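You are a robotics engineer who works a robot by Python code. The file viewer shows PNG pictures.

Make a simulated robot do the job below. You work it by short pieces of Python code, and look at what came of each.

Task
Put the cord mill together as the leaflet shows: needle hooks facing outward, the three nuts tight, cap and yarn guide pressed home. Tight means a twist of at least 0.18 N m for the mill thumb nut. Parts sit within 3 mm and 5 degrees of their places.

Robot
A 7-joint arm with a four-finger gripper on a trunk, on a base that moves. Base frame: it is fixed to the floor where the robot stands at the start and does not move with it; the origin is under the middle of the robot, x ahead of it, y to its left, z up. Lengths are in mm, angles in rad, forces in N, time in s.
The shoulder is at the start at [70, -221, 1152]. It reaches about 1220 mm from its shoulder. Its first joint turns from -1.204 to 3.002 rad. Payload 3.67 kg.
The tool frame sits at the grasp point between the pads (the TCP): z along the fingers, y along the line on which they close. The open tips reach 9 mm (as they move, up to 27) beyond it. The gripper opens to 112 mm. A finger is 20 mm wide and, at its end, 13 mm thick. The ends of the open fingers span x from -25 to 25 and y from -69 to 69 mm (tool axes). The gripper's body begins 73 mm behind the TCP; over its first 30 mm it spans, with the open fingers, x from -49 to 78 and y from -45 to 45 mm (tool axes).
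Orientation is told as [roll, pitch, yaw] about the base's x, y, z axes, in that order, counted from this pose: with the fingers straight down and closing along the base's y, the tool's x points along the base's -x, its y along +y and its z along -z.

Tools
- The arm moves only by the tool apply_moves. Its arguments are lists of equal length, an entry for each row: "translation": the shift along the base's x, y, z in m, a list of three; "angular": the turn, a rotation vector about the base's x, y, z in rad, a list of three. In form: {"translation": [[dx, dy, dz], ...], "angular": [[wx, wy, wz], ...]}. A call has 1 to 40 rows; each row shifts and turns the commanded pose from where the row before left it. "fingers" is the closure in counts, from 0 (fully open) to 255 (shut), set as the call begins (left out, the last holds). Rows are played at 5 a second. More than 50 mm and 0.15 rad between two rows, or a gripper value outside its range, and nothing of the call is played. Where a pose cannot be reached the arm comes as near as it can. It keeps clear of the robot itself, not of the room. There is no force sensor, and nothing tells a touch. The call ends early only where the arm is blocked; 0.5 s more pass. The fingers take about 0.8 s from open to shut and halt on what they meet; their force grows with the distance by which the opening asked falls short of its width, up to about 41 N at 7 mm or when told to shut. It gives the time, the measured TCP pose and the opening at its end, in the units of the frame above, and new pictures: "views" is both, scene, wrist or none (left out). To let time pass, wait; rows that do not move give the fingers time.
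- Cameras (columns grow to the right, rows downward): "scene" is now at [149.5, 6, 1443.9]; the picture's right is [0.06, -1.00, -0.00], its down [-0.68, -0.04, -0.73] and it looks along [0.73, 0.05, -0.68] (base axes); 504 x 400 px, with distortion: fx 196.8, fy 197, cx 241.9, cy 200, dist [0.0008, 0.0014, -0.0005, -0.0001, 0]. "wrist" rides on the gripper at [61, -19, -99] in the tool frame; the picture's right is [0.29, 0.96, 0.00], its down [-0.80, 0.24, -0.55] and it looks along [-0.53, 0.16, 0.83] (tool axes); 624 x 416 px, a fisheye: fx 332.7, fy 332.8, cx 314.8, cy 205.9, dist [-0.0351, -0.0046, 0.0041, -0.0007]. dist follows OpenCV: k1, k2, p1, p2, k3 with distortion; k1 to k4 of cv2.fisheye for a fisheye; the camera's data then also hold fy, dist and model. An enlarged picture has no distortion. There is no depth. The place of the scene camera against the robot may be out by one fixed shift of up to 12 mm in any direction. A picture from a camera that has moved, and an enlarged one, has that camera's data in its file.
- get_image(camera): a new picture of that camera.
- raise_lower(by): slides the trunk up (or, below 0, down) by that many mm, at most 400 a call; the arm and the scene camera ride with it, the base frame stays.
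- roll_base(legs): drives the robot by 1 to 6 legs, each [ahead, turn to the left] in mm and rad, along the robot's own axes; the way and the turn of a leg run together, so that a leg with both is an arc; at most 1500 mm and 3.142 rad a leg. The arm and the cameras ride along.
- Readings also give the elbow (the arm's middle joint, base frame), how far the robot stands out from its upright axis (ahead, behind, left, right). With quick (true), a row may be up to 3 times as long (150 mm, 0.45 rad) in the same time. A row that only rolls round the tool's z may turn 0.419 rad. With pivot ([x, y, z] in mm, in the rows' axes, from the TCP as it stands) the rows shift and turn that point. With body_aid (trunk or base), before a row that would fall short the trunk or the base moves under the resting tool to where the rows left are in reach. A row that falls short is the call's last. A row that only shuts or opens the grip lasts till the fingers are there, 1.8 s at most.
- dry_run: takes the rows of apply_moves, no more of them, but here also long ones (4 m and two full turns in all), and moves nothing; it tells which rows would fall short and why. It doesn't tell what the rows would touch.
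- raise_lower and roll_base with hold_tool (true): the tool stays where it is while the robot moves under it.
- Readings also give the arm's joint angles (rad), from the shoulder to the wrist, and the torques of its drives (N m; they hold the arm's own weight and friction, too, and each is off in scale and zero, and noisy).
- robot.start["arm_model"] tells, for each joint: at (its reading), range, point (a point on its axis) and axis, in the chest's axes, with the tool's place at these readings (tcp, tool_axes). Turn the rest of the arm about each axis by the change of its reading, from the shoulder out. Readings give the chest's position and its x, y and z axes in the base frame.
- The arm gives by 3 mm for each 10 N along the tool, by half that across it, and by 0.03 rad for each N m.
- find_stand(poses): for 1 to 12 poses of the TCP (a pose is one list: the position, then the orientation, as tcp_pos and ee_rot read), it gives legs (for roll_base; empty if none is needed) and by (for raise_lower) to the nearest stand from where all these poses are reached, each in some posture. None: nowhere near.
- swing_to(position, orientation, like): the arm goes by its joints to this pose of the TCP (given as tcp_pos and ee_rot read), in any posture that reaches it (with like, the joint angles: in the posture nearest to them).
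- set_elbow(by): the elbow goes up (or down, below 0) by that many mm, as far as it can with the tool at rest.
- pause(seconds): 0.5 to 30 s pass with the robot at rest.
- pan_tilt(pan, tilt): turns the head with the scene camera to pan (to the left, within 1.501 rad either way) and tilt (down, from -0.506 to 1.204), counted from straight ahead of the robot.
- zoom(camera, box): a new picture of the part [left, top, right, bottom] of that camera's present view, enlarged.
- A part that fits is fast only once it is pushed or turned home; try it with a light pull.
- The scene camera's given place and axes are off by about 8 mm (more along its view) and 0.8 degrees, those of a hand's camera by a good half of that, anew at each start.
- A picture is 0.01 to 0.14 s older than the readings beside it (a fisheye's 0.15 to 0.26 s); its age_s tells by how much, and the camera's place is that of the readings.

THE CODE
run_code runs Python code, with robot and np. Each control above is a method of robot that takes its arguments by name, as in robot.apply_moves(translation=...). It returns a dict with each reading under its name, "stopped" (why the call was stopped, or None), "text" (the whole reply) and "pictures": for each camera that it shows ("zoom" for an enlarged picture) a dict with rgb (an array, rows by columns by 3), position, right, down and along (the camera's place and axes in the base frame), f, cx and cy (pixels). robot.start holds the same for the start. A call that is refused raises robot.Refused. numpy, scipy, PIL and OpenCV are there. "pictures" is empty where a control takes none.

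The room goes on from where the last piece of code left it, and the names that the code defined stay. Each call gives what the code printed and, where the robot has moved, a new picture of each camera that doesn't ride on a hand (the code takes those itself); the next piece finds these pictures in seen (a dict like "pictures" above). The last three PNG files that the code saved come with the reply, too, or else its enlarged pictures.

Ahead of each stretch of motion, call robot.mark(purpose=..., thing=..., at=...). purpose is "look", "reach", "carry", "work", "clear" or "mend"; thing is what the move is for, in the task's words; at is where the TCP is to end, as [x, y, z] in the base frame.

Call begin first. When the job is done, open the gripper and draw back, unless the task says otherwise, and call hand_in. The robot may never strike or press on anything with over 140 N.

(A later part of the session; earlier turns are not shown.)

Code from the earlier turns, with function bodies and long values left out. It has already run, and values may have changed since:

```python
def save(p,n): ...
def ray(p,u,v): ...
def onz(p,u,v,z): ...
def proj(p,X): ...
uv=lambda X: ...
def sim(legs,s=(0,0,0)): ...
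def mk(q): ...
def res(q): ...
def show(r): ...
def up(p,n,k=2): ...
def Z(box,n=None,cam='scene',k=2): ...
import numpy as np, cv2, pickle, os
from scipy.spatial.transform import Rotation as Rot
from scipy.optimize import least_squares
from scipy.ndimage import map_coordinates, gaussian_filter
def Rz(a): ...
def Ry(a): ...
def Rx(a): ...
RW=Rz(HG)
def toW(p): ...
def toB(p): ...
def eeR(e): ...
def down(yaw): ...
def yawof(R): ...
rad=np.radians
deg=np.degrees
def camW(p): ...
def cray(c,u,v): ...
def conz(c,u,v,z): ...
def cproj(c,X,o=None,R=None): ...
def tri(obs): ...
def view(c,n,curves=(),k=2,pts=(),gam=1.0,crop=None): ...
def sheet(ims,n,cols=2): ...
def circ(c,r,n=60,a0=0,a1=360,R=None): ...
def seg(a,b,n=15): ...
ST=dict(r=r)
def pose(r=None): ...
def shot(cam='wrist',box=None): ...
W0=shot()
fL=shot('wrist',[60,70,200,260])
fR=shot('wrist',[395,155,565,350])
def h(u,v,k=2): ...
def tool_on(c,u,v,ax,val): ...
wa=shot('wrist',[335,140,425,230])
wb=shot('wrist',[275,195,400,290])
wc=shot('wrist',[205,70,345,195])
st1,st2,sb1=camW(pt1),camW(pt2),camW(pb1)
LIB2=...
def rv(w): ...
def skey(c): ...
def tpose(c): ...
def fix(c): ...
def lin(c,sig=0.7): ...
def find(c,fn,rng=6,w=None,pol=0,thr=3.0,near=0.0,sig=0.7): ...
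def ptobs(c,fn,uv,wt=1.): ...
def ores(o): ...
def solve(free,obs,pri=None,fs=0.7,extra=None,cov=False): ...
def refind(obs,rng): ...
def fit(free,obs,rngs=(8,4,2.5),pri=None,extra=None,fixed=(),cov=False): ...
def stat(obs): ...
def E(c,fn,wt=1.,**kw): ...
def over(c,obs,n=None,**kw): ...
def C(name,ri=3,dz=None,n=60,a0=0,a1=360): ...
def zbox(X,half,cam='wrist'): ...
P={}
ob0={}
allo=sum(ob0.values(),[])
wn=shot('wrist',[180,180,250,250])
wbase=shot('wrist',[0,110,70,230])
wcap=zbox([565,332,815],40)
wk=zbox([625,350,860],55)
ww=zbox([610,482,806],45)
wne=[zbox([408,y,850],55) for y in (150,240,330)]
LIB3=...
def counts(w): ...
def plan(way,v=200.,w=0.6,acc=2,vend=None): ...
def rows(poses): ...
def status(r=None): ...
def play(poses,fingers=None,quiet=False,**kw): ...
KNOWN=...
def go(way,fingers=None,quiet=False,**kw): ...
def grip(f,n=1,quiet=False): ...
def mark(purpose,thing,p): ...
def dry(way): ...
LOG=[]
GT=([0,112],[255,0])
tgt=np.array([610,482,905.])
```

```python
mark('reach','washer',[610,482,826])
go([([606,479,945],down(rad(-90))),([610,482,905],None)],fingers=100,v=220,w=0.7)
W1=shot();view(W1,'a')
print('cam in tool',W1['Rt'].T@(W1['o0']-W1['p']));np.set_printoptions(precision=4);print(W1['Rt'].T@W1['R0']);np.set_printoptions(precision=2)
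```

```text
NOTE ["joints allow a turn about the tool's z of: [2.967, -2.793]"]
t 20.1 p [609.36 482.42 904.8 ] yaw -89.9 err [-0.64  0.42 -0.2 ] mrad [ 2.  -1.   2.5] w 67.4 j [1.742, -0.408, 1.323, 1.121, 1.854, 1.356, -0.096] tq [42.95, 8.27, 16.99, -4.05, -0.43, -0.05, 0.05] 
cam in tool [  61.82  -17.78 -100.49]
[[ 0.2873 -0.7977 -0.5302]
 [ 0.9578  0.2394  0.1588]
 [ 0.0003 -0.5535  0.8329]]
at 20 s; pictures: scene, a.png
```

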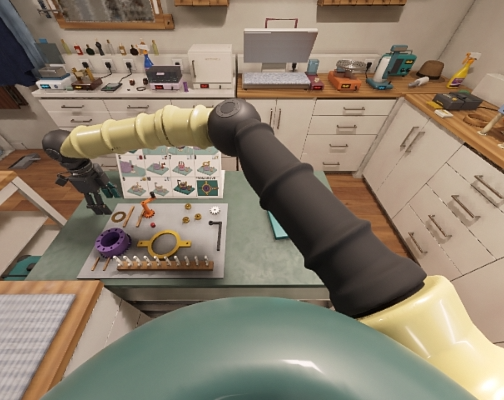

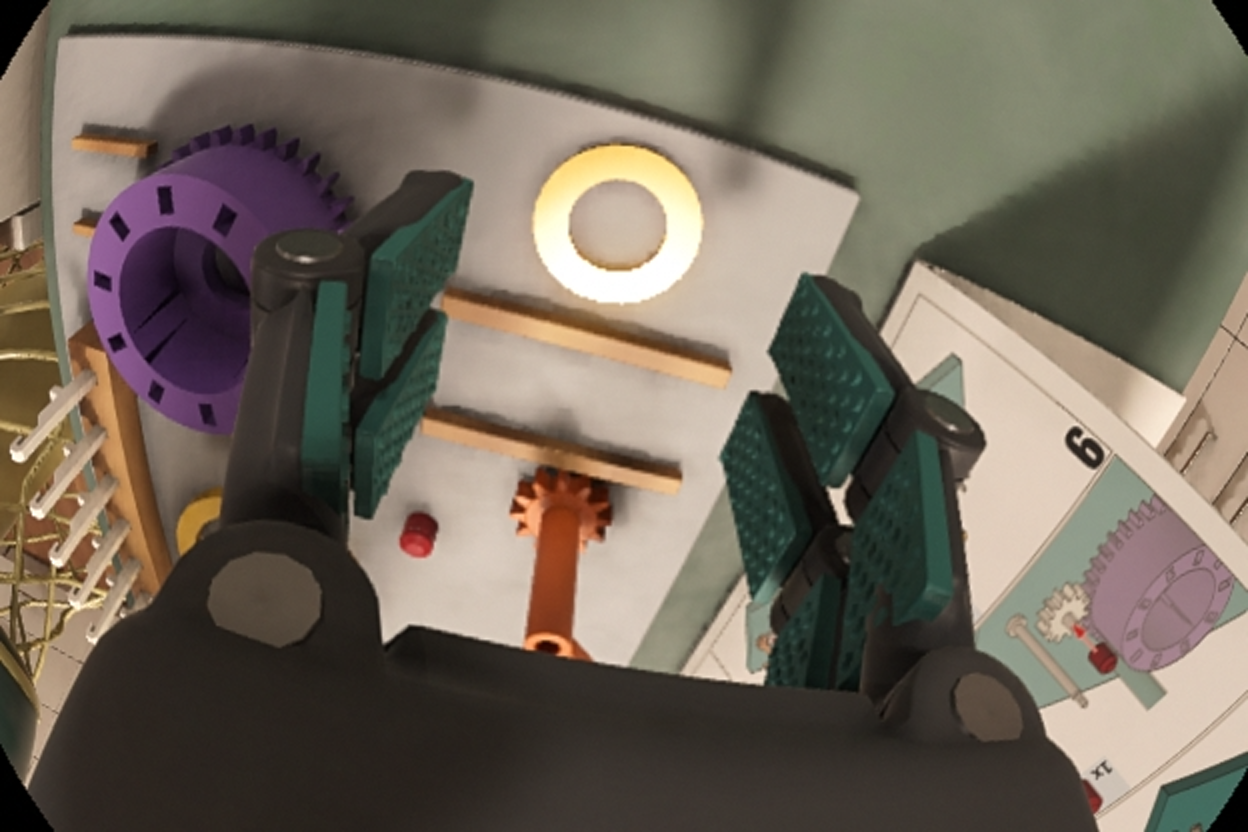

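```python
KNOWN.append("joints allow a turn about the tool's z of")
LIB4=r'''
HE_t=np.array([61.,-17.5,-100.5]); _M=np.array([[0.288,-0.7972,-0.5306],[0.9576,0.2398,0.1593],[0.0002,-0.554,0.8325]]); _u,_s,_v=np.linalg.svd(_M); HE_R=_u@_v
def fix(c):
    if c['cam']=='wrist':
        p,Rt=tpose(c); c['o']=p+Rt@(HE_t+P['wt']); c['R']=Rt@rv(P['wr']*1e-3)@HE_R
    else:
        c['o']=c['o0']+P['st']; c['R']=c['R0']@rv(P['sr']*1e-3)
    return c
def T2W(c,X):
    p,Rt=tpose(c); return np.array(X,float)@Rt.T+p
def W2T(c,X):
    p,Rt=tpose(c); return (np.array(X,float)-p)@Rt
def tool_on(c,u,v,ax,val):
    fix(c); o,d=cray(c,u,v); p,Rt=tpose(c); o=Rt.T@(o-p); d=Rt.T@d
    return o+d*(val-o[ax])/d[ax]
'''
open('lib4.py','w').write(LIB4);exec(LIB4)
x1w=zbox([610,482,806],42);x1c=shot('wrist',[35,55,185,225]);x1k=shot('wrist',[185,220,325,335]);x1L=shot('wrist',[165,75,255,265]);x1R=shot('wrist',[350,125,460,305])
x1s=shot('wrist',[200,130,380,260]);x1n=shot('wrist',[0,160,90,330]);x1t=shot('wrist',[380,60,500,180])
sheet([view(c,None,k=1,gam=.8) for c in (x1w,x1c,x1k,x1n)],'a')
view(x1L,'b',gam=.6);view(x1R,'c',gam=.6)
```

```text
at 20 s; pictures: a.png, b.png, c.png
```

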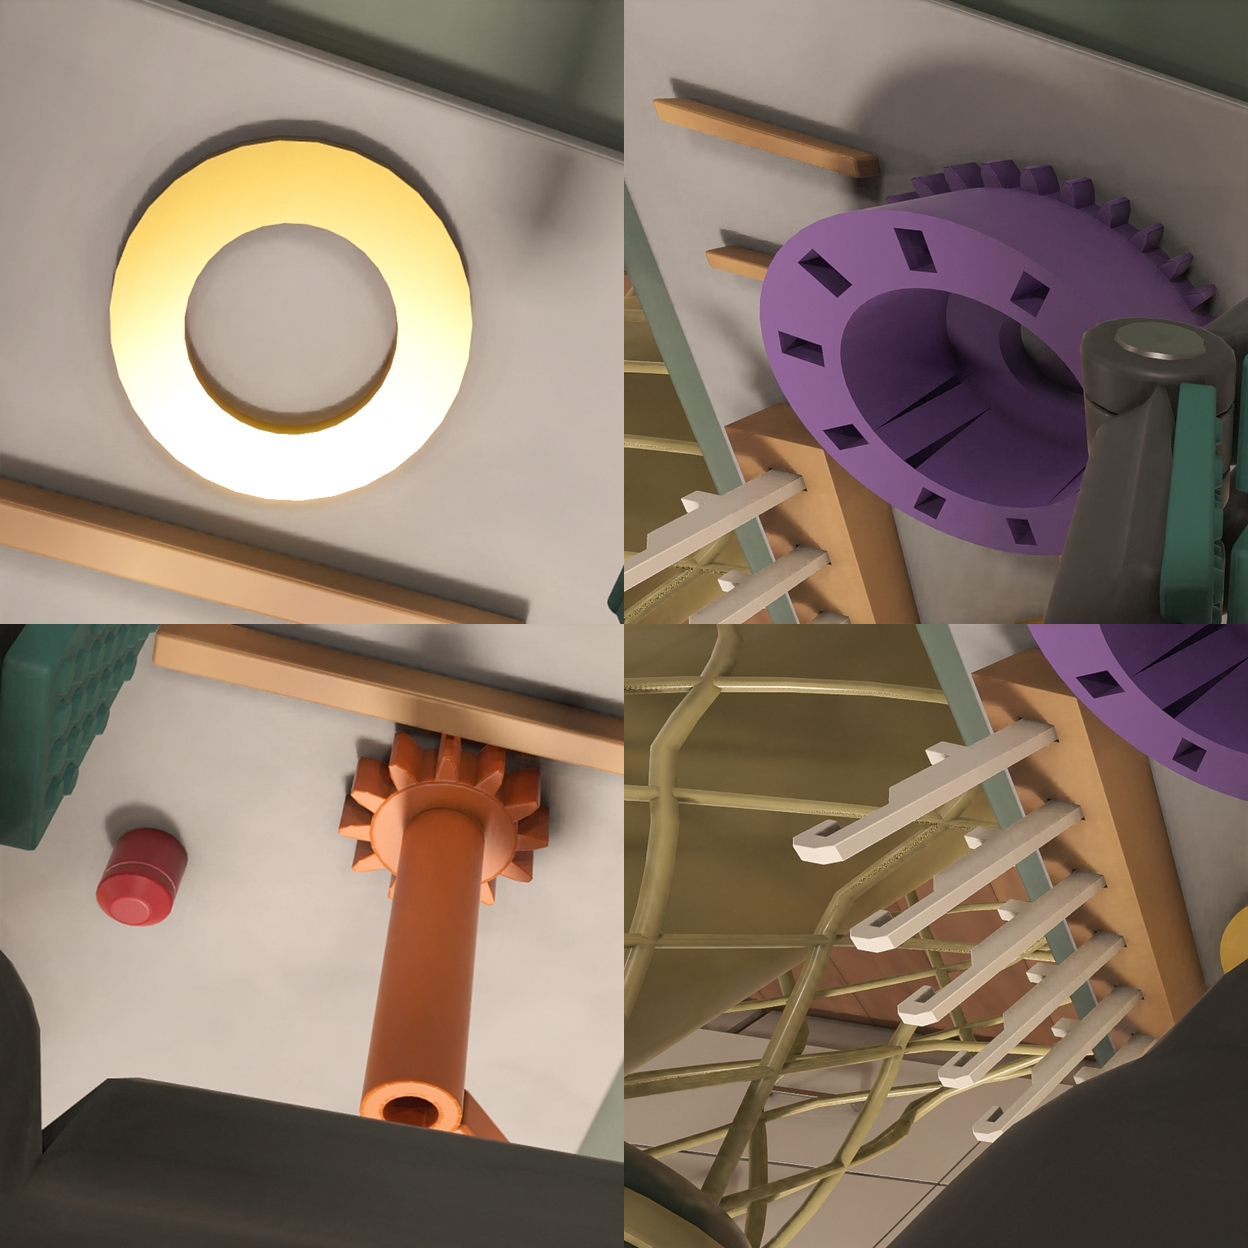

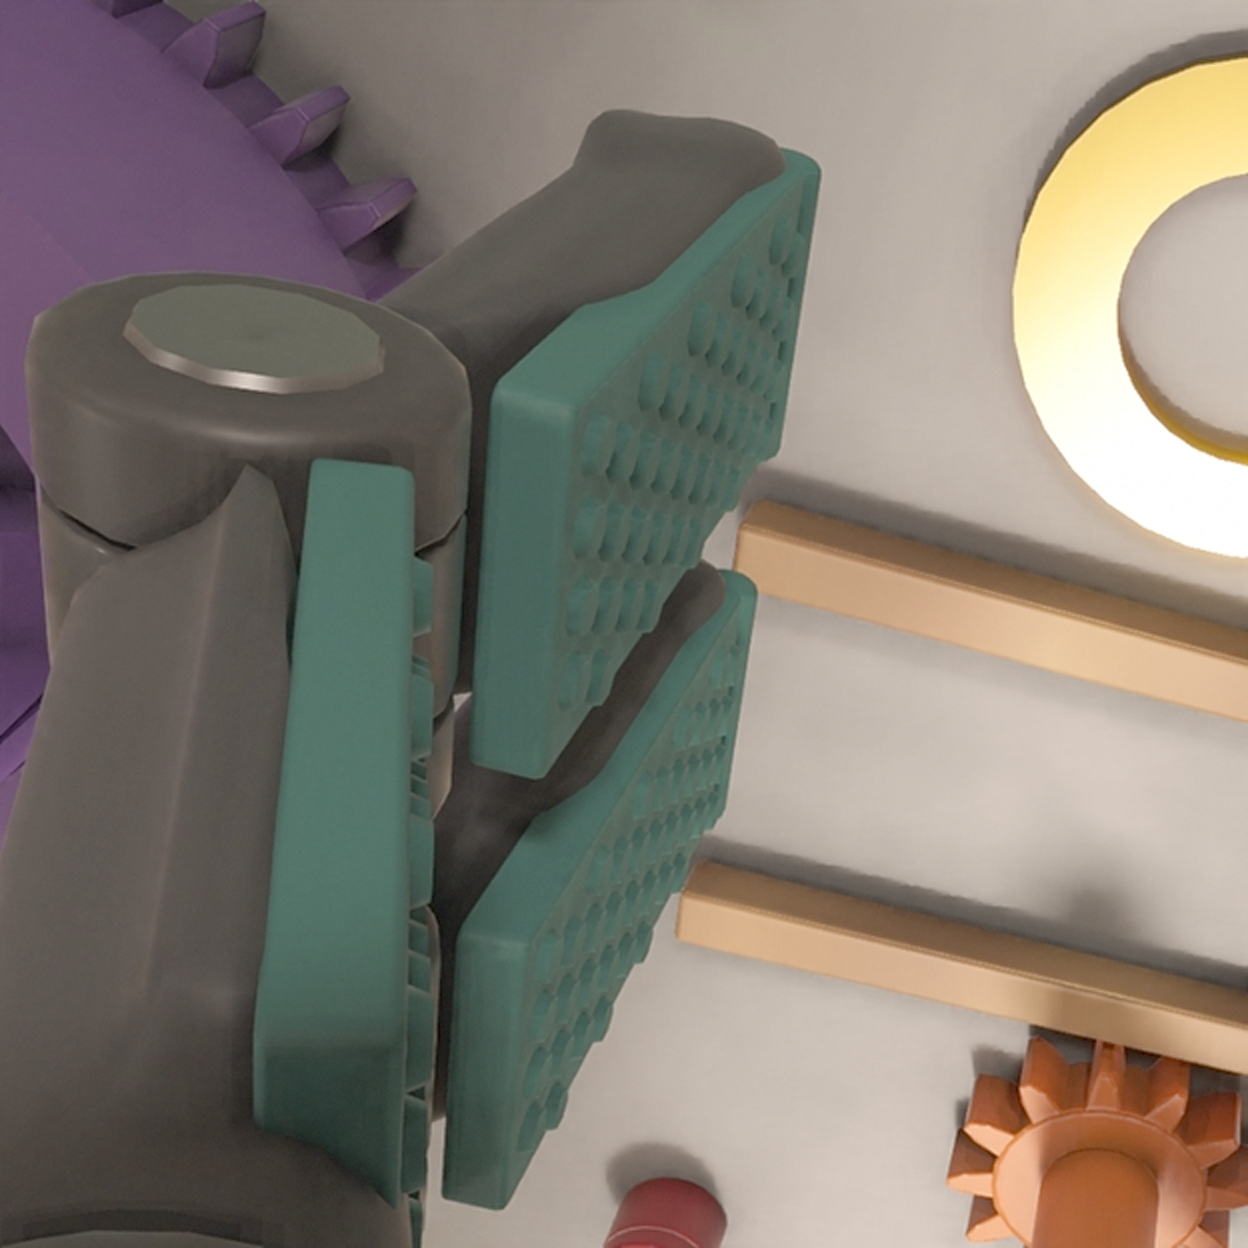

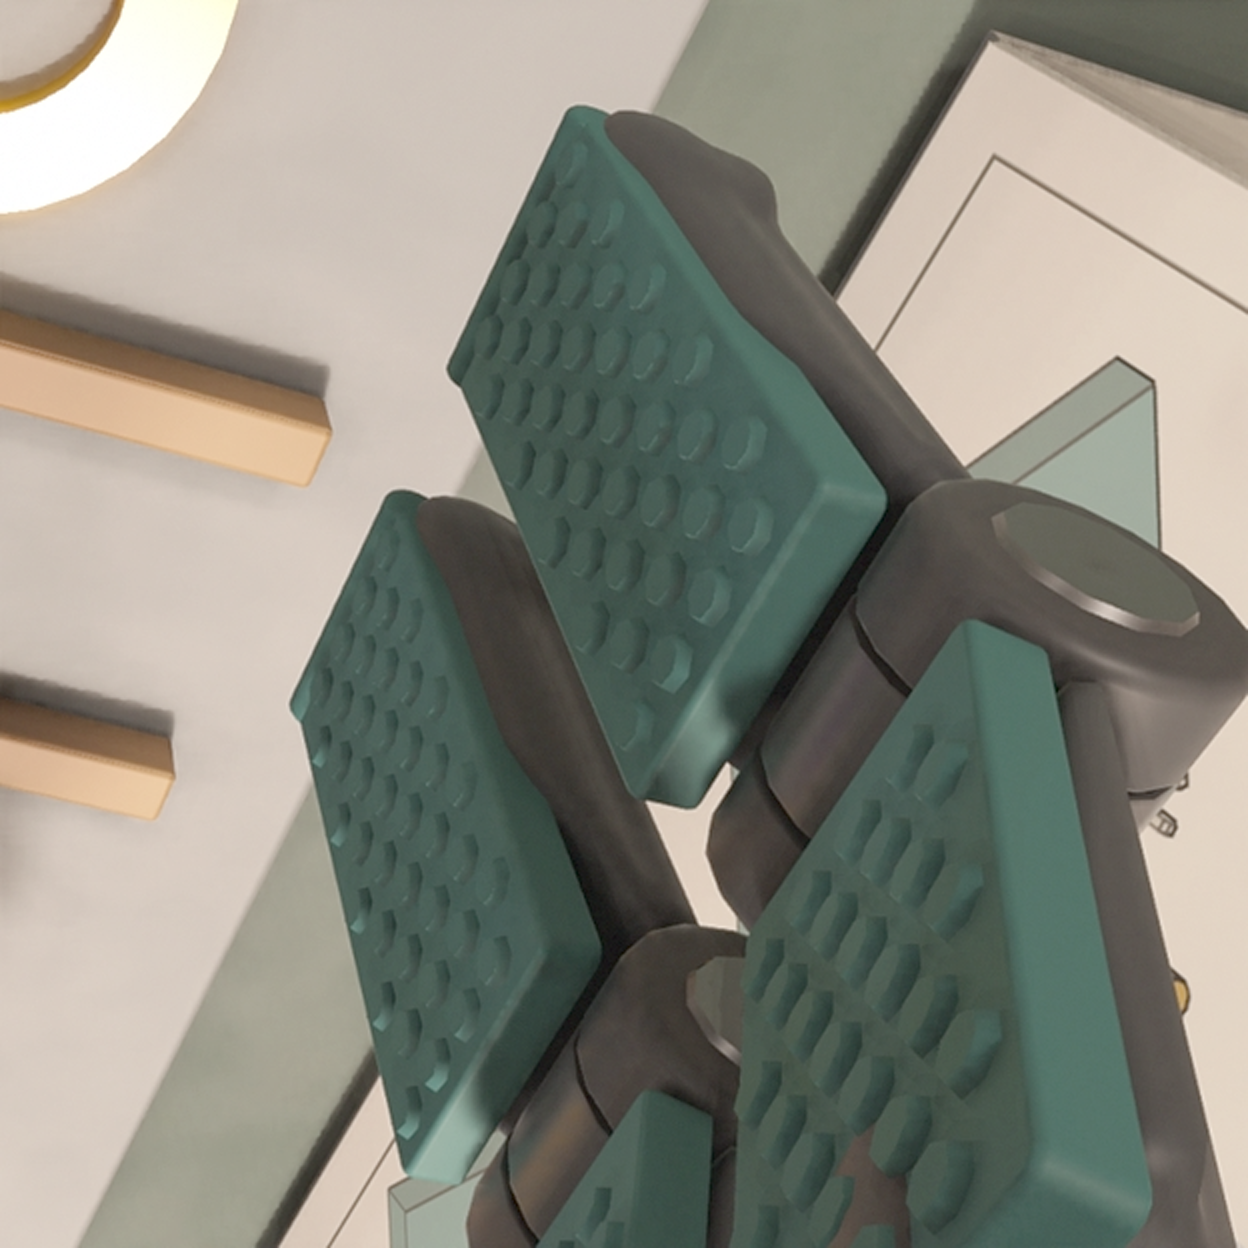

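```python
P['pad']=np.array([25.,5.,0.]);P['zt']=np.array([9.,23.]);P['kn']=np.array([27.,17.,52.])
P['wt']=np.array([0.5,3.,0.]);P['wr']=np.zeros(3)
def addst(c):
    P.setdefault(skey(c),np.zeros(6)); return skey(c)
SN=np.array([.6,.6,.6,1.2,1.2,1.2])
sts=[addst(W0),addst(W1)]
def padpt(c,s,i,x): return T2W(c,[x,s*(c['gw']/2+P['pad'][2]),P['zt'][i]])
obp=[]
for c,s,i,k in [(fL,-1,0,(167,437)),(fR,1,0,(884,557)),(x1L,-1,1,(254,335)),(x1R,1,1,(1099,567))]:
    obp.append(ptobs(c,lambda c,s=s,i=i:T2W(c,[P['kn'][0],s*(c['gw']/2+P['kn'][1]),P['zt'][i]-P['kn'][2]]),h(*k),wt=1.))
for c,s,i,q in [(fL,-1,0,[(1002,288),(996,568),(993,680),(988,897)]),(fR,1,0,[(322,117),(203,315),(151,397),(55,555)]),(x1L,-1,1,[(823,160),(779,452),(759,580),(723,815)]),(x1R,1,1,[(569,104),(445,374),(388,490),(288,710)])]:
    for (sg,j),uv_ in zip([(1,0),(1,1),(-1,1),(-1,0)],q):
        obp.append(ptobs(c,lambda c,s=s,i=i,sg=sg,j=j:padpt(c,s,i,sg*P['pad'][j]),h(*uv_),wt=.7))
# parts
P['cyl'][2]=852
for k in ('washer','cyl'): pass
man=[]
P['pw']=np.array([610,482,806.]);P['pc']=np.array([484,438,850.]);P['pk']=np.array([621,364,877.]);P['pcap']=np.array([565,332,819.]);P['ps1']=np.array([565,447,812.]);P['ps2']=np.array([660,447,812.])
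for nm,l in dict(pw=[(wb,h(985,637)),(x1w,(291,322))],pk=[(wb,h(346,818)),(x1k,(410,1111-624))],pcap=[(wb,h(254,298)),(x1k,(130,911-624))],ps1=[(wb,h(903,404)),(x1L,h(744,524))],ps2=[(wb,h(704,814)),(x1R,h(333,432))]).items():
    for c,uv_ in l: man.append(ptobs(c,lambda c,nm=nm:P[nm],uv_,wt=.5))
pri={k:(0,SN) for k in sts};pri.update(wt=(0,5.),wr=(0,8.),pad=(np.array([25,5,0]),np.array([.5,.5,.7])),zt=(np.array([9,23]),np.array([.5,5])))
solve(['wt','wr','pad','zt','kn','pw','pk','pcap','ps1','ps2']+sts,obp+man,pri,fs=2,cov=True)
print(stat(obp),stat(man))
P['washer']=np.r_[P['pw'],27,15.5];P['crk'][:3]=P['pk']
X,e=tri([(fix(wa),*h(682,748)),(fix(x1c),(963-624),372)]);print(X,e)
sheet([view(fix(c),None,[C('washer',3)(c),C('washer',4)(c),C('cyl',3)(c),C('cyl',4)(c),C('crk',4)(c)],k=1) for c in (x1w,x1c,ww,wa)],'a')
```

```text
wt [ 1.56  3.49 -1.89] +- [0.4  0.29 0.76]
   wr [-1.03 -1.48  5.02] +- [1.82 2.98 1.06]
   pad [25.42  4.9   0.76] +- [0.14 0.1  0.21]
   zt [ 9.03 23.62] +- [0.5  0.54]
   kn [26.61 13.78 49.24] +- [0.28 0.32 0.47]
   pw [609.86 483.96 806.54] +- [0.68 0.76 2.16]
   pk [620.67 365.49 877.64] +- [0.69 1.02 1.26]
   pcap [564.73 333.6  821.02] +- [0.74 1.   1.49]
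   ps1 [561.37 447.25 812.4 ] +- [0.75 0.82 1.68]
   ps2 [661.62 446.21 812.34] +- [0.93 0.92 2.09]
   n16.6 [ 0.02  0.03  0.05  0.07 -0.08  0.04] +- [0.58 0.58 0.58 1.18 1.17 1.17]
   n20.1 [-0.02 -0.03 -0.05 -0.    0.   -0.02] +- [0.58 0.58 0.58 1.2  1.2  1.18]
[(2, 1.03), (2, 1.0), (2, 0.4), (2, 0.31), (2, 0.55), (2, 0.48), (2, 0.59), (2, 1.3), (2, 0.58), (2, 0.2), (2, 0.57), (2, 0.23), (2, 0.01), (2, 1.32), (2, 0.37), (2, 0.39), (2, 0.88), (2, 0.38), (2, 0.46), (2, 0.59)] [(2, 1.37), (2, 0.34), (2, 0.27), (2, 0.13), (2, 0.27), (2, 0.16), (2, 0.48), (2, 0.28), (2, 0.47), (2, 0.26)]
[481.36 444.84 847.37] [3.65, 3.65]
at 20 s; pictures: a.png
```

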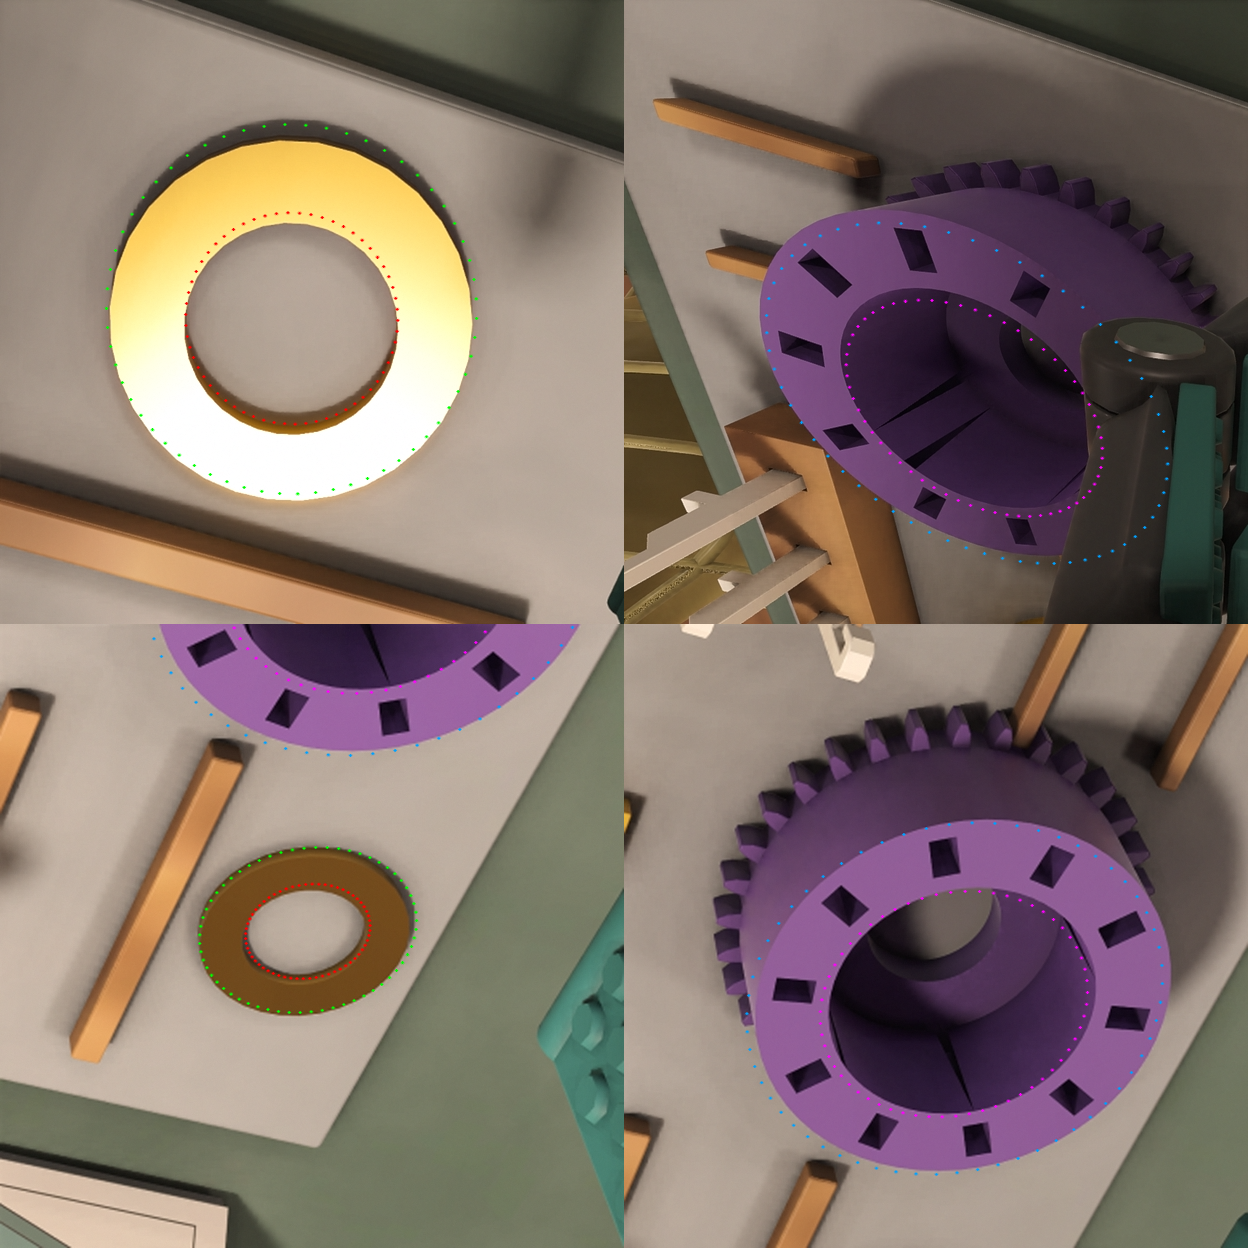

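```python
def fitinit(name,c,ce,z,rr): P[name]=np.r_[conz(fix(c),*ce,z),rr]
P['washer']=np.r_[conz(fix(x1w),291,332,806.5),26.5,15.5]
ow=[E(x1w,C('washer',3,n=64),w=(.5,.5,0)),E(x1w,C('washer',4,n=64),w=(.5,.5,0))]
print(fit([('washer',[0,1,3,4])],ow,(8,4,2)),P['washer'])
# far view of the washer: only the arcs where the top face is the outline
ow+=[E(ww,C('washer',3,n=30,a0=-30,a1=110)),E(ww,C('washer',4,n=24,a0=150,a1=290))]
P['cyl']=np.r_[483.5,440.5,851.5,45,29]
oc=[E(wa,C('cyl',3,n=80)),E(wa,C('cyl',4)),E(x1c,C('cyl',3,a0=70,a1=290)),E(x1c,C('cyl',4,a0=50,a1=290))]
print(fit([('cyl',[0,1,2,3,4])],oc,(10,5,2.5)),P['cyl'])
a0=np.arctan2(*(conz(fix(wa),*h(641,467),P['cyl'][2])-P['cyl'][:3])[1::-1]);print(deg(a0))
P['slot']=np.array([deg(a0),33,41,2.6])
def slotpts(ce,a,sl,e,n=5):
    ri,ro,hw=sl; m=.8
    A,B={0:((ri+m,-hw),(ro-m,-hw)),1:((ro,-hw+m),(ro,hw-m)),2:((ro-m,hw),(ri+m,hw)),3:((ri,hw-m),(ri,-hw+m))}[e]
    return seg([*A,0],[*B,0],n)@Rz(rad(a)).T+ce
def slotobs(c,ks,name='cyl'): return [E(c,lambda c,k=k,e=e:slotpts(P[name][:3],P['slot'][0]+36*k,P['slot'][1:],e),thr=6) for k in ks for e in range(4)]
osl=slotobs(wa,range(10))
fit(['slot'],osl,(5,3));print(P['slot'],[(k,round((P['slot'][0]+36*k)%360)) for k in range(10)])
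osl+=slotobs(x1c,[k for k in range(10) if 45<(P['slot'][0]+36*k)%360<290])
P['crk']=np.r_[P['pk'],7.5,4.3]
ok=[E(wk,C('crk',4,n=24)),E(x1k,C('crk',4,n=16,a0=-20,a1=200))]
print(fit([('crk',[0,1,2,4])],ok,(5,3)),P['crk'])
man=[o for o in man[4:]]
EO=ow+oc+osl+ok
for o in EO:o['wt']=1.0
FREE=['wt','wr','pad','zt','kn','pcap','ps1','ps2','washer','cyl','slot',('crk',[0,1,2,4])]+sts
s=fit(FREE,EO,(4,2.5,2),pri,fixed=obp+man,cov=True)
print(stat(ow+oc+ok),np.median([x[1] for x in stat(osl) if x[1] is not None]))
sheet([over(c,EO,k=1) for c in (x1w,x1c,ww,wa)],'a')
```

```text
[(64, 0.11), (64, 0.12)] [610.2  482.42 806.5   26.5   15.63]
[(79, 1.03), (60, 0.84), (59, 0.28), (60, 0.21)] [483.21 440.59 851.27  45.27  29.16]
-150.95238255663375
[-151.41   32.64   41.38    2.87] [(0, 209), (1, 245), (2, 281), (3, 317), (4, 353), (5, 29), (6, 65), (7, 101), (8, 137), (9, 173)]
[(24, 0.46), (16, 0.62)] [620.69 365.43 877.88   7.5    4.31]
   wt [ 1.41  3.42 -1.27] +- [0.34 0.18 0.75]
   wr [-2.38 -2.84  4.71] +- [0.95 1.08 1.04]
   pad [25.27  4.83  0.52] +- [0.17 0.13 0.24]
   zt [ 9.02 23.59] +- [0.49 0.55]
   kn [26.53 13.6  49.02] +- [0.27 0.31 0.49]
   pcap [565.12 334.37 821.54] +- [0.63 0.82 1.16]
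   ps1 [561.87 447.44 812.85] +- [0.64 0.79 1.33]
   ps2 [661.38 446.78 813.66] +- [0.88 0.87 1.68]
   washer [610.24 483.36 809.84  26.01  15.34] +- [0.56 0.54 0.97 0.06 0.04]
   cyl [483.96 440.98 851.41  45.06  29.  ] +- [0.48 0.48 0.91 0.09 0.06]
   slot [-151.43   32.7    41.46    2.88] +- [0.08 0.07 0.08 0.02]
   crk [620.83 366.2  878.36   7.5    4.34] +- [0.55 0.51 0.89 0.04]
   n16.6 [ 0.08  0.07  0.07  0.31 -0.22  0.63] +- [0.53 0.52 0.51 1.01 1.04 0.87]
   n20.1 [ 0.08  0.14  0.01  0.13 -0.02 -0.63] +- [0.53 0.52 0.51 1.04 0.99 0.87]
[(64, 0.1), (64, 0.14), (28, 0.11), (23, 0.12), (80, 0.08), (60, 0.07), (59, 0.11), (60, 0.06), (24, 0.1), (16, 0.11)] 0.05
at 20 s; pictures: a.png
```

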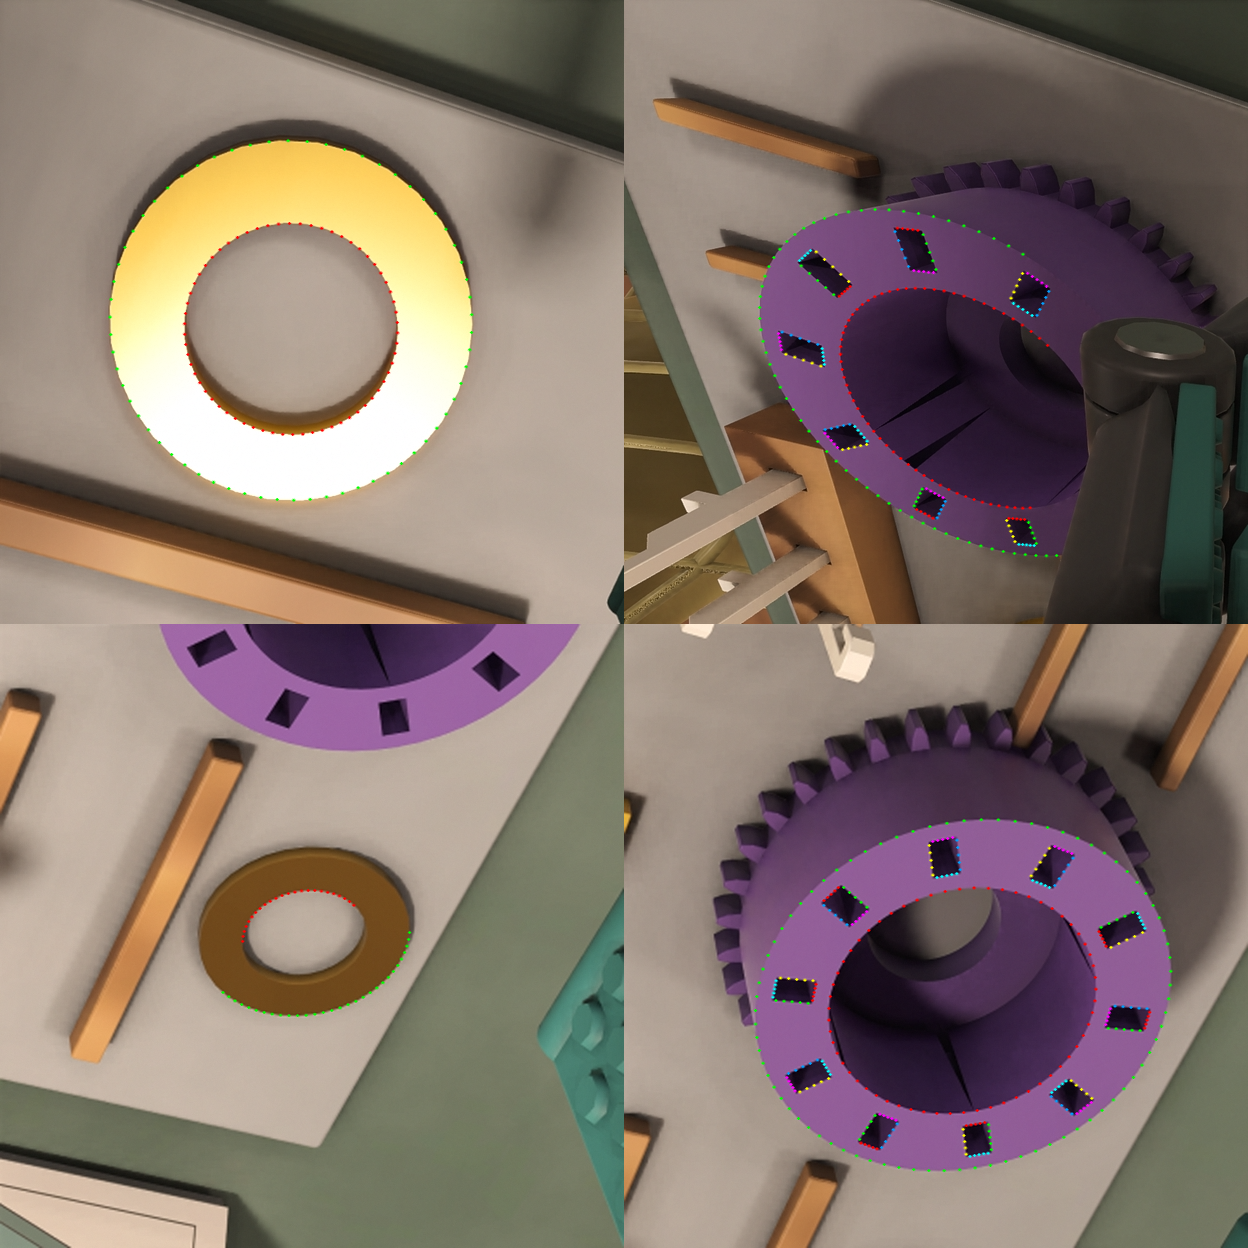

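```python
P['washer']=np.r_[P['washer'][:5],-3.]
o=[E(x1w,C('washer',4,5,n=20,a0=-140,a1=-40),near=1)]
print(fit([('washer',[5])],o,(6,3)),P['washer'])
def ztip(w): return 27-57.5+np.sqrt(57.5**2-(w/2-14.2)**2)
print([round(ztip(w),1) for w in (112,90,67.4,60,51,20,0)])
GT=([0,67.4,112],[255,100,0])
zb=P['washer'][2]+P['washer'][5]
tg=np.array([P['washer'][0],P['washer'][1],zb+0.6+ztip(51)]);print(tg)
mark('reach','washer',tg)
go([(tg+[0,0,15],None,120),(tg,None,50)],fingers=counts(61))
x2=shot('wrist',[215,130,400,305]);x2c=shot('wrist',[0,90,170,290]);x2L=shot('wrist',[165,75,265,265]);x2R=shot('wrist',[340,125,450,305])
print('cam in tool',x2['Rt'].T@(x2['o0']-x2['p']))
addst(x2);view(fix(x2),'a',[C('washer',3)(x2),C('washer',4)(x2)]+[seg(T2W(x2,[-25,s*x2['gw']/2,ztip(x2['gw'])]),T2W(x2,[25,s*x2['gw']/2,ztip(x2['gw'])]),11) for s in (-1,1)],gam=.7)
```

```text
[(20, 0.11)] [610.24 483.36 809.84  26.01  15.34  -0.05]
[np.float64(9.0), np.float64(18.1), np.float64(23.6), np.float64(24.8), np.float64(25.9), np.float64(26.8), np.float64(25.2)]
[610.24 483.36 836.28]
t 21.7 p [609.27 482.86 837.2 ] yaw -89.9 err [-0.97 -0.51  0.92] mrad [ 2.  -1.   2.5] w 61.4 j [1.618, -0.408, 1.339, 1.105, 1.723, 1.365, -0.084] tq [43.46, 3.17, 17.77, -0.62, -0.26, -0.04, 0.03] 
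cam in tool [ 62.15 -17.48 -99.69]
at 22 s; pictures: scene, a.png
```

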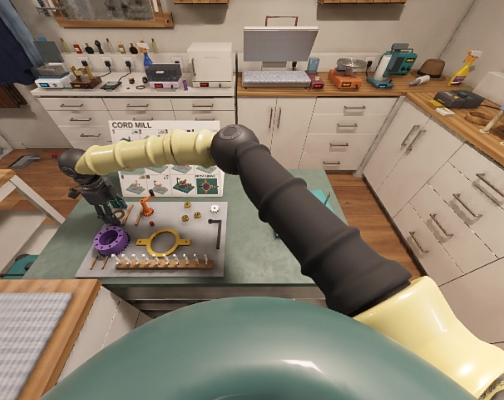

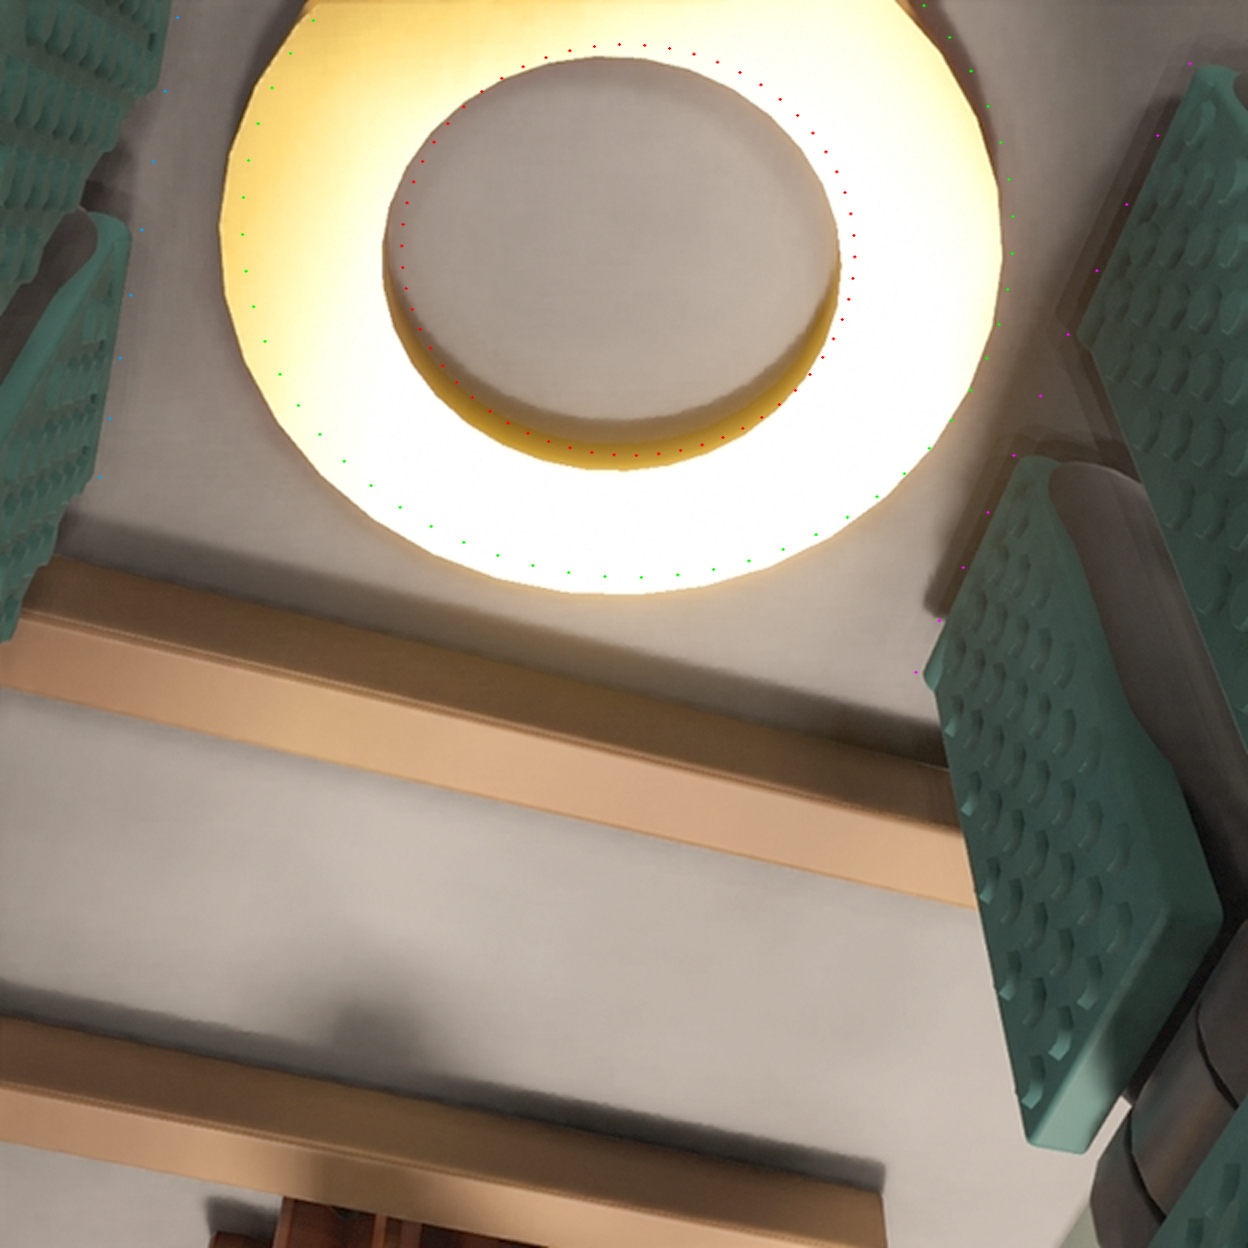

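```python
sts.append(skey(x2));pri[skey(x2)]=(0,SN)
SN[:3]=0.8
o2=[E(x2,C('washer',3,n=48,a0=-210,a1=30),w=(.5,.5,0)),E(x2,C('washer',4,n=64),w=(.5,.5,0))]
fit([(skey(x2),[0,1,2])],o2,(14,6,3));print(P[skey(x2)],stat(o2))
o2+=[E(x2c,C('cyl',3,a0=100,a1=260)),E(x2c,C('cyl',4,a0=100,a1=260))]
o2+=slotobs(x2c,[0,1,8,9])
fit([skey(x2)],o2,(5,3),{skey(x2):(0,SN)});print(P[skey(x2)],stat(o2))
P['washer'][5]=-3
o=[E(x2,C('washer',4,5,n=20,a0=-140,a1=-40),w=(0,0,1))]
print(fit([('washer',[5])],o,(7,3)),P['washer'])
sheet([over(x2,o2+o,k=1),over(x2c,o2,k=1),view(x2L,None,k=1,gam=.6),view(x2R,None,k=1,gam=.6)],'a')
def cmpst(c,i):
    p,R=tpose(c); L=LOG[i]
    pc=c['o0']-c['Rt']@np.array([61,-19,-99.])
    print(skey(c),'vis-cmd',p-L[1],Rot.from_matrix(R@L[2].T).as_rotvec()*1e3,'read-cmd',c['p']-L[1],'cam-cmd',pc-L[1],Rot.from_matrix(c['R0']@HE_R.T@L[2].T).as_rotvec()*1e3)
cmpst(W1,0);cmpst(x2,1)
```

```text
[ 1.04  0.31 -2.13  0.    0.    0.  ] [(47, 0.2), (64, 0.08)]
[ 1.02  0.32 -2.1  -0.1  -0.59 -0.48] [(47, 0.2), (64, 0.07), (23, 0.07), (57, 0.08), (5, 0.1), (5, 0.02), (5, 0.05), (5, 0.13), (5, 0.05), (5, 0.15), (5, 0.05), (5, 0.04), (0, None), (0, None), (0, None), (0, None), (0, None), (0, None), (0, None), (0, None)]
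[(19, 0.08)] [610.24 483.36 809.84  26.01  15.34  -3.77]
n20.1 vis-cmd [-0.56  0.56 -0.19] [ 2.13 -1.02  1.86] read-cmd [-0.64  0.42 -0.2 ] cam-cmd [0.58 1.24 1.3 ] [ 2.6  -0.77  1.84]
n21.7 vis-cmd [ 0.05 -0.18 -1.18] [ 1.9  -1.59  2.02] read-cmd [-0.97 -0.51  0.92] cam-cmd [0.55 0.65 1.62] [ 2.52 -1.99  2.09]
at 22 s; pictures: a.png
```

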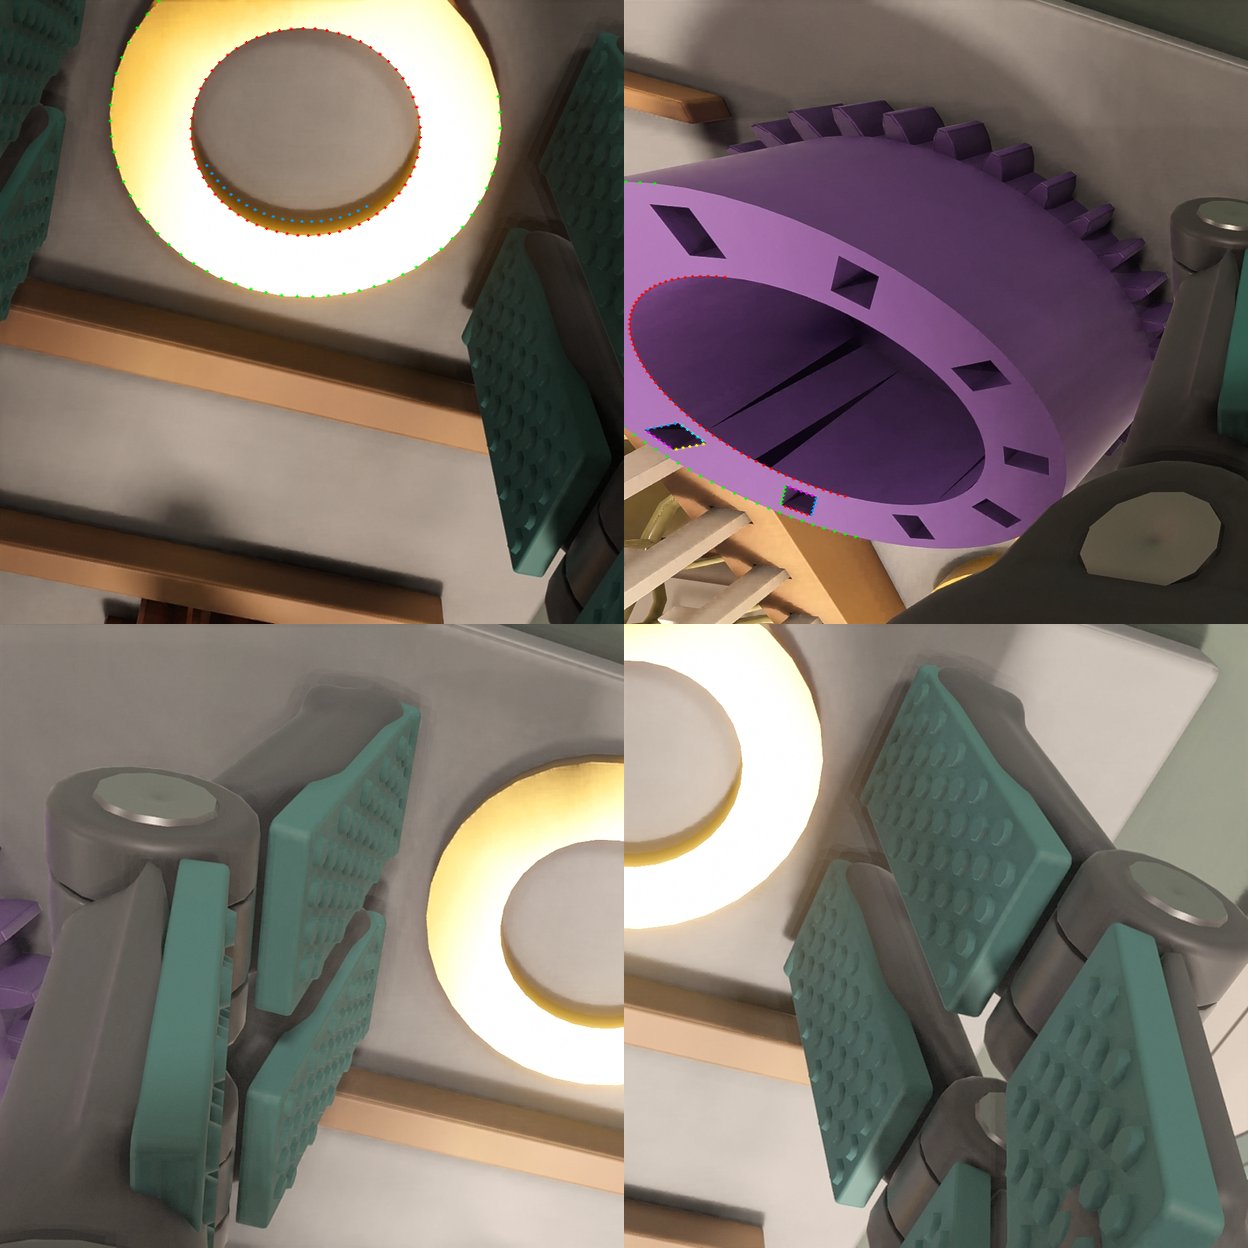

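```python
o2=[o for o in o2 if len(o['idx'])]+[E(x2c,C('cyl',3,a0=-100,a1=100)),E(x2c,C('cyl',4,a0=-100,a1=100))]+slotobs(x2c,[2,3,4,5,6,7])
EO2=EO+o2
FREE=['wt','wr','pad','zt','kn','pcap','ps1','ps2',('washer',range(5)),'cyl','slot',('crk',[0,1,2,4])]+sts
s=fit(FREE,EO2,(2.5,),pri,fixed=obp+man,cov=True)
cmpst(W1,0);cmpst(x2,1)
pv,_=tpose(x2);zb=P['washer'][2]-3.9
d=np.array([P['washer'][0],P['washer'][1],zb+0.4+ztip(51)])-pv;print('shift',d)
if abs(d).max()<4.5:
    mark('reach','washer',ST['cp']+d)
    go([(ST['cp']+d,None,20)])
    grip(counts(45))
    x3=shot('wrist',[215,95,400,280]);addst(x3);view(fix(x3),'a',gam=.7)
```

```text
wt [ 1.36  3.35 -1.08] +- [0.33 0.16 0.75]
   wr [-3.08 -3.19  4.52] +- [0.77 0.82 0.97]
   pad [25.25  4.82  0.46] +- [0.16 0.12 0.23]
   zt [ 9.02 23.55] +- [0.5  0.55]
   kn [26.49 13.57 48.88] +- [0.26 0.31 0.48]
   pcap [564.85 334.66 822.81] +- [0.62 0.81 1.11]
   ps1 [561.59 447.45 814.14] +- [0.63 0.8  1.31]
   ps2 [660.84 446.82 815.  ] +- [0.84 0.82 1.56]
   washer [609.82 483.29 811.18  25.95  15.3   -3.77] +- [0.53 0.54 0.94 0.06 0.04]
   cyl [483.85 440.97 852.56  44.95  28.93] +- [0.49 0.51 0.9  0.09 0.06]
   slot [-151.41   32.62   41.35    2.87] +- [0.07 0.07 0.09 0.02]
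   crk [620.39 366.4  879.49   7.5    4.33] +- [0.54 0.54 0.89 0.04]
   n16.6 [ 0.3   0.34  0.21  0.   -0.41  0.72] +- [0.65 0.63 0.63 0.94 0.93 0.76]
   n20.1 [-0.34  0.01  0.99  0.39  0.27 -0.54] +- [0.51 0.51 0.49 0.91 0.87 0.74]
   n21.7 [ 0.61  0.2  -0.9  -0.06 -0.74 -0.12] +- [0.51 0.51 0.54 0.83 0.78 0.75]
n20.1 vis-cmd [-0.98  0.42  0.79] [ 2.39 -0.73  1.96] read-cmd [-0.64  0.42 -0.2 ] cam-cmd [0.58 1.24 1.3 ] [ 2.6  -0.77  1.84]
n21.7 vis-cmd [-0.36 -0.3   0.03] [ 1.94 -1.74  2.37] read-cmd [-0.97 -0.51  0.92] cam-cmd [0.55 0.65 1.62] [ 2.52 -1.99  2.09]
shift [-0.06  0.24 -2.74]
t 22.2 p [610.27 483.1  834.4 ] yaw -89.9 err [ 0.09 -0.5   0.87] mrad [ 2.  -1.   2.5] w 61.4 j [1.614, -0.41, 1.335, 1.103, 1.721, 1.363, -0.084] tq [42.79, 3.28, 16.68, -2.03, -0.21, -0.02, 0.02] 
t 23.0 p [610.06 483.47 835.6 ] yaw -89.9 err [-0.12 -0.13  2.07] mrad [ 2.  -1.   2.5] w 50.1 j [1.614, -0.41, 1.337, 1.101, 1.723, 1.363, -0.084] tq [40.62, 3.36, 16.45, -1.22, -0.25, -0.12, 0.0]
at 23 s; pictures: scene, a.png
```

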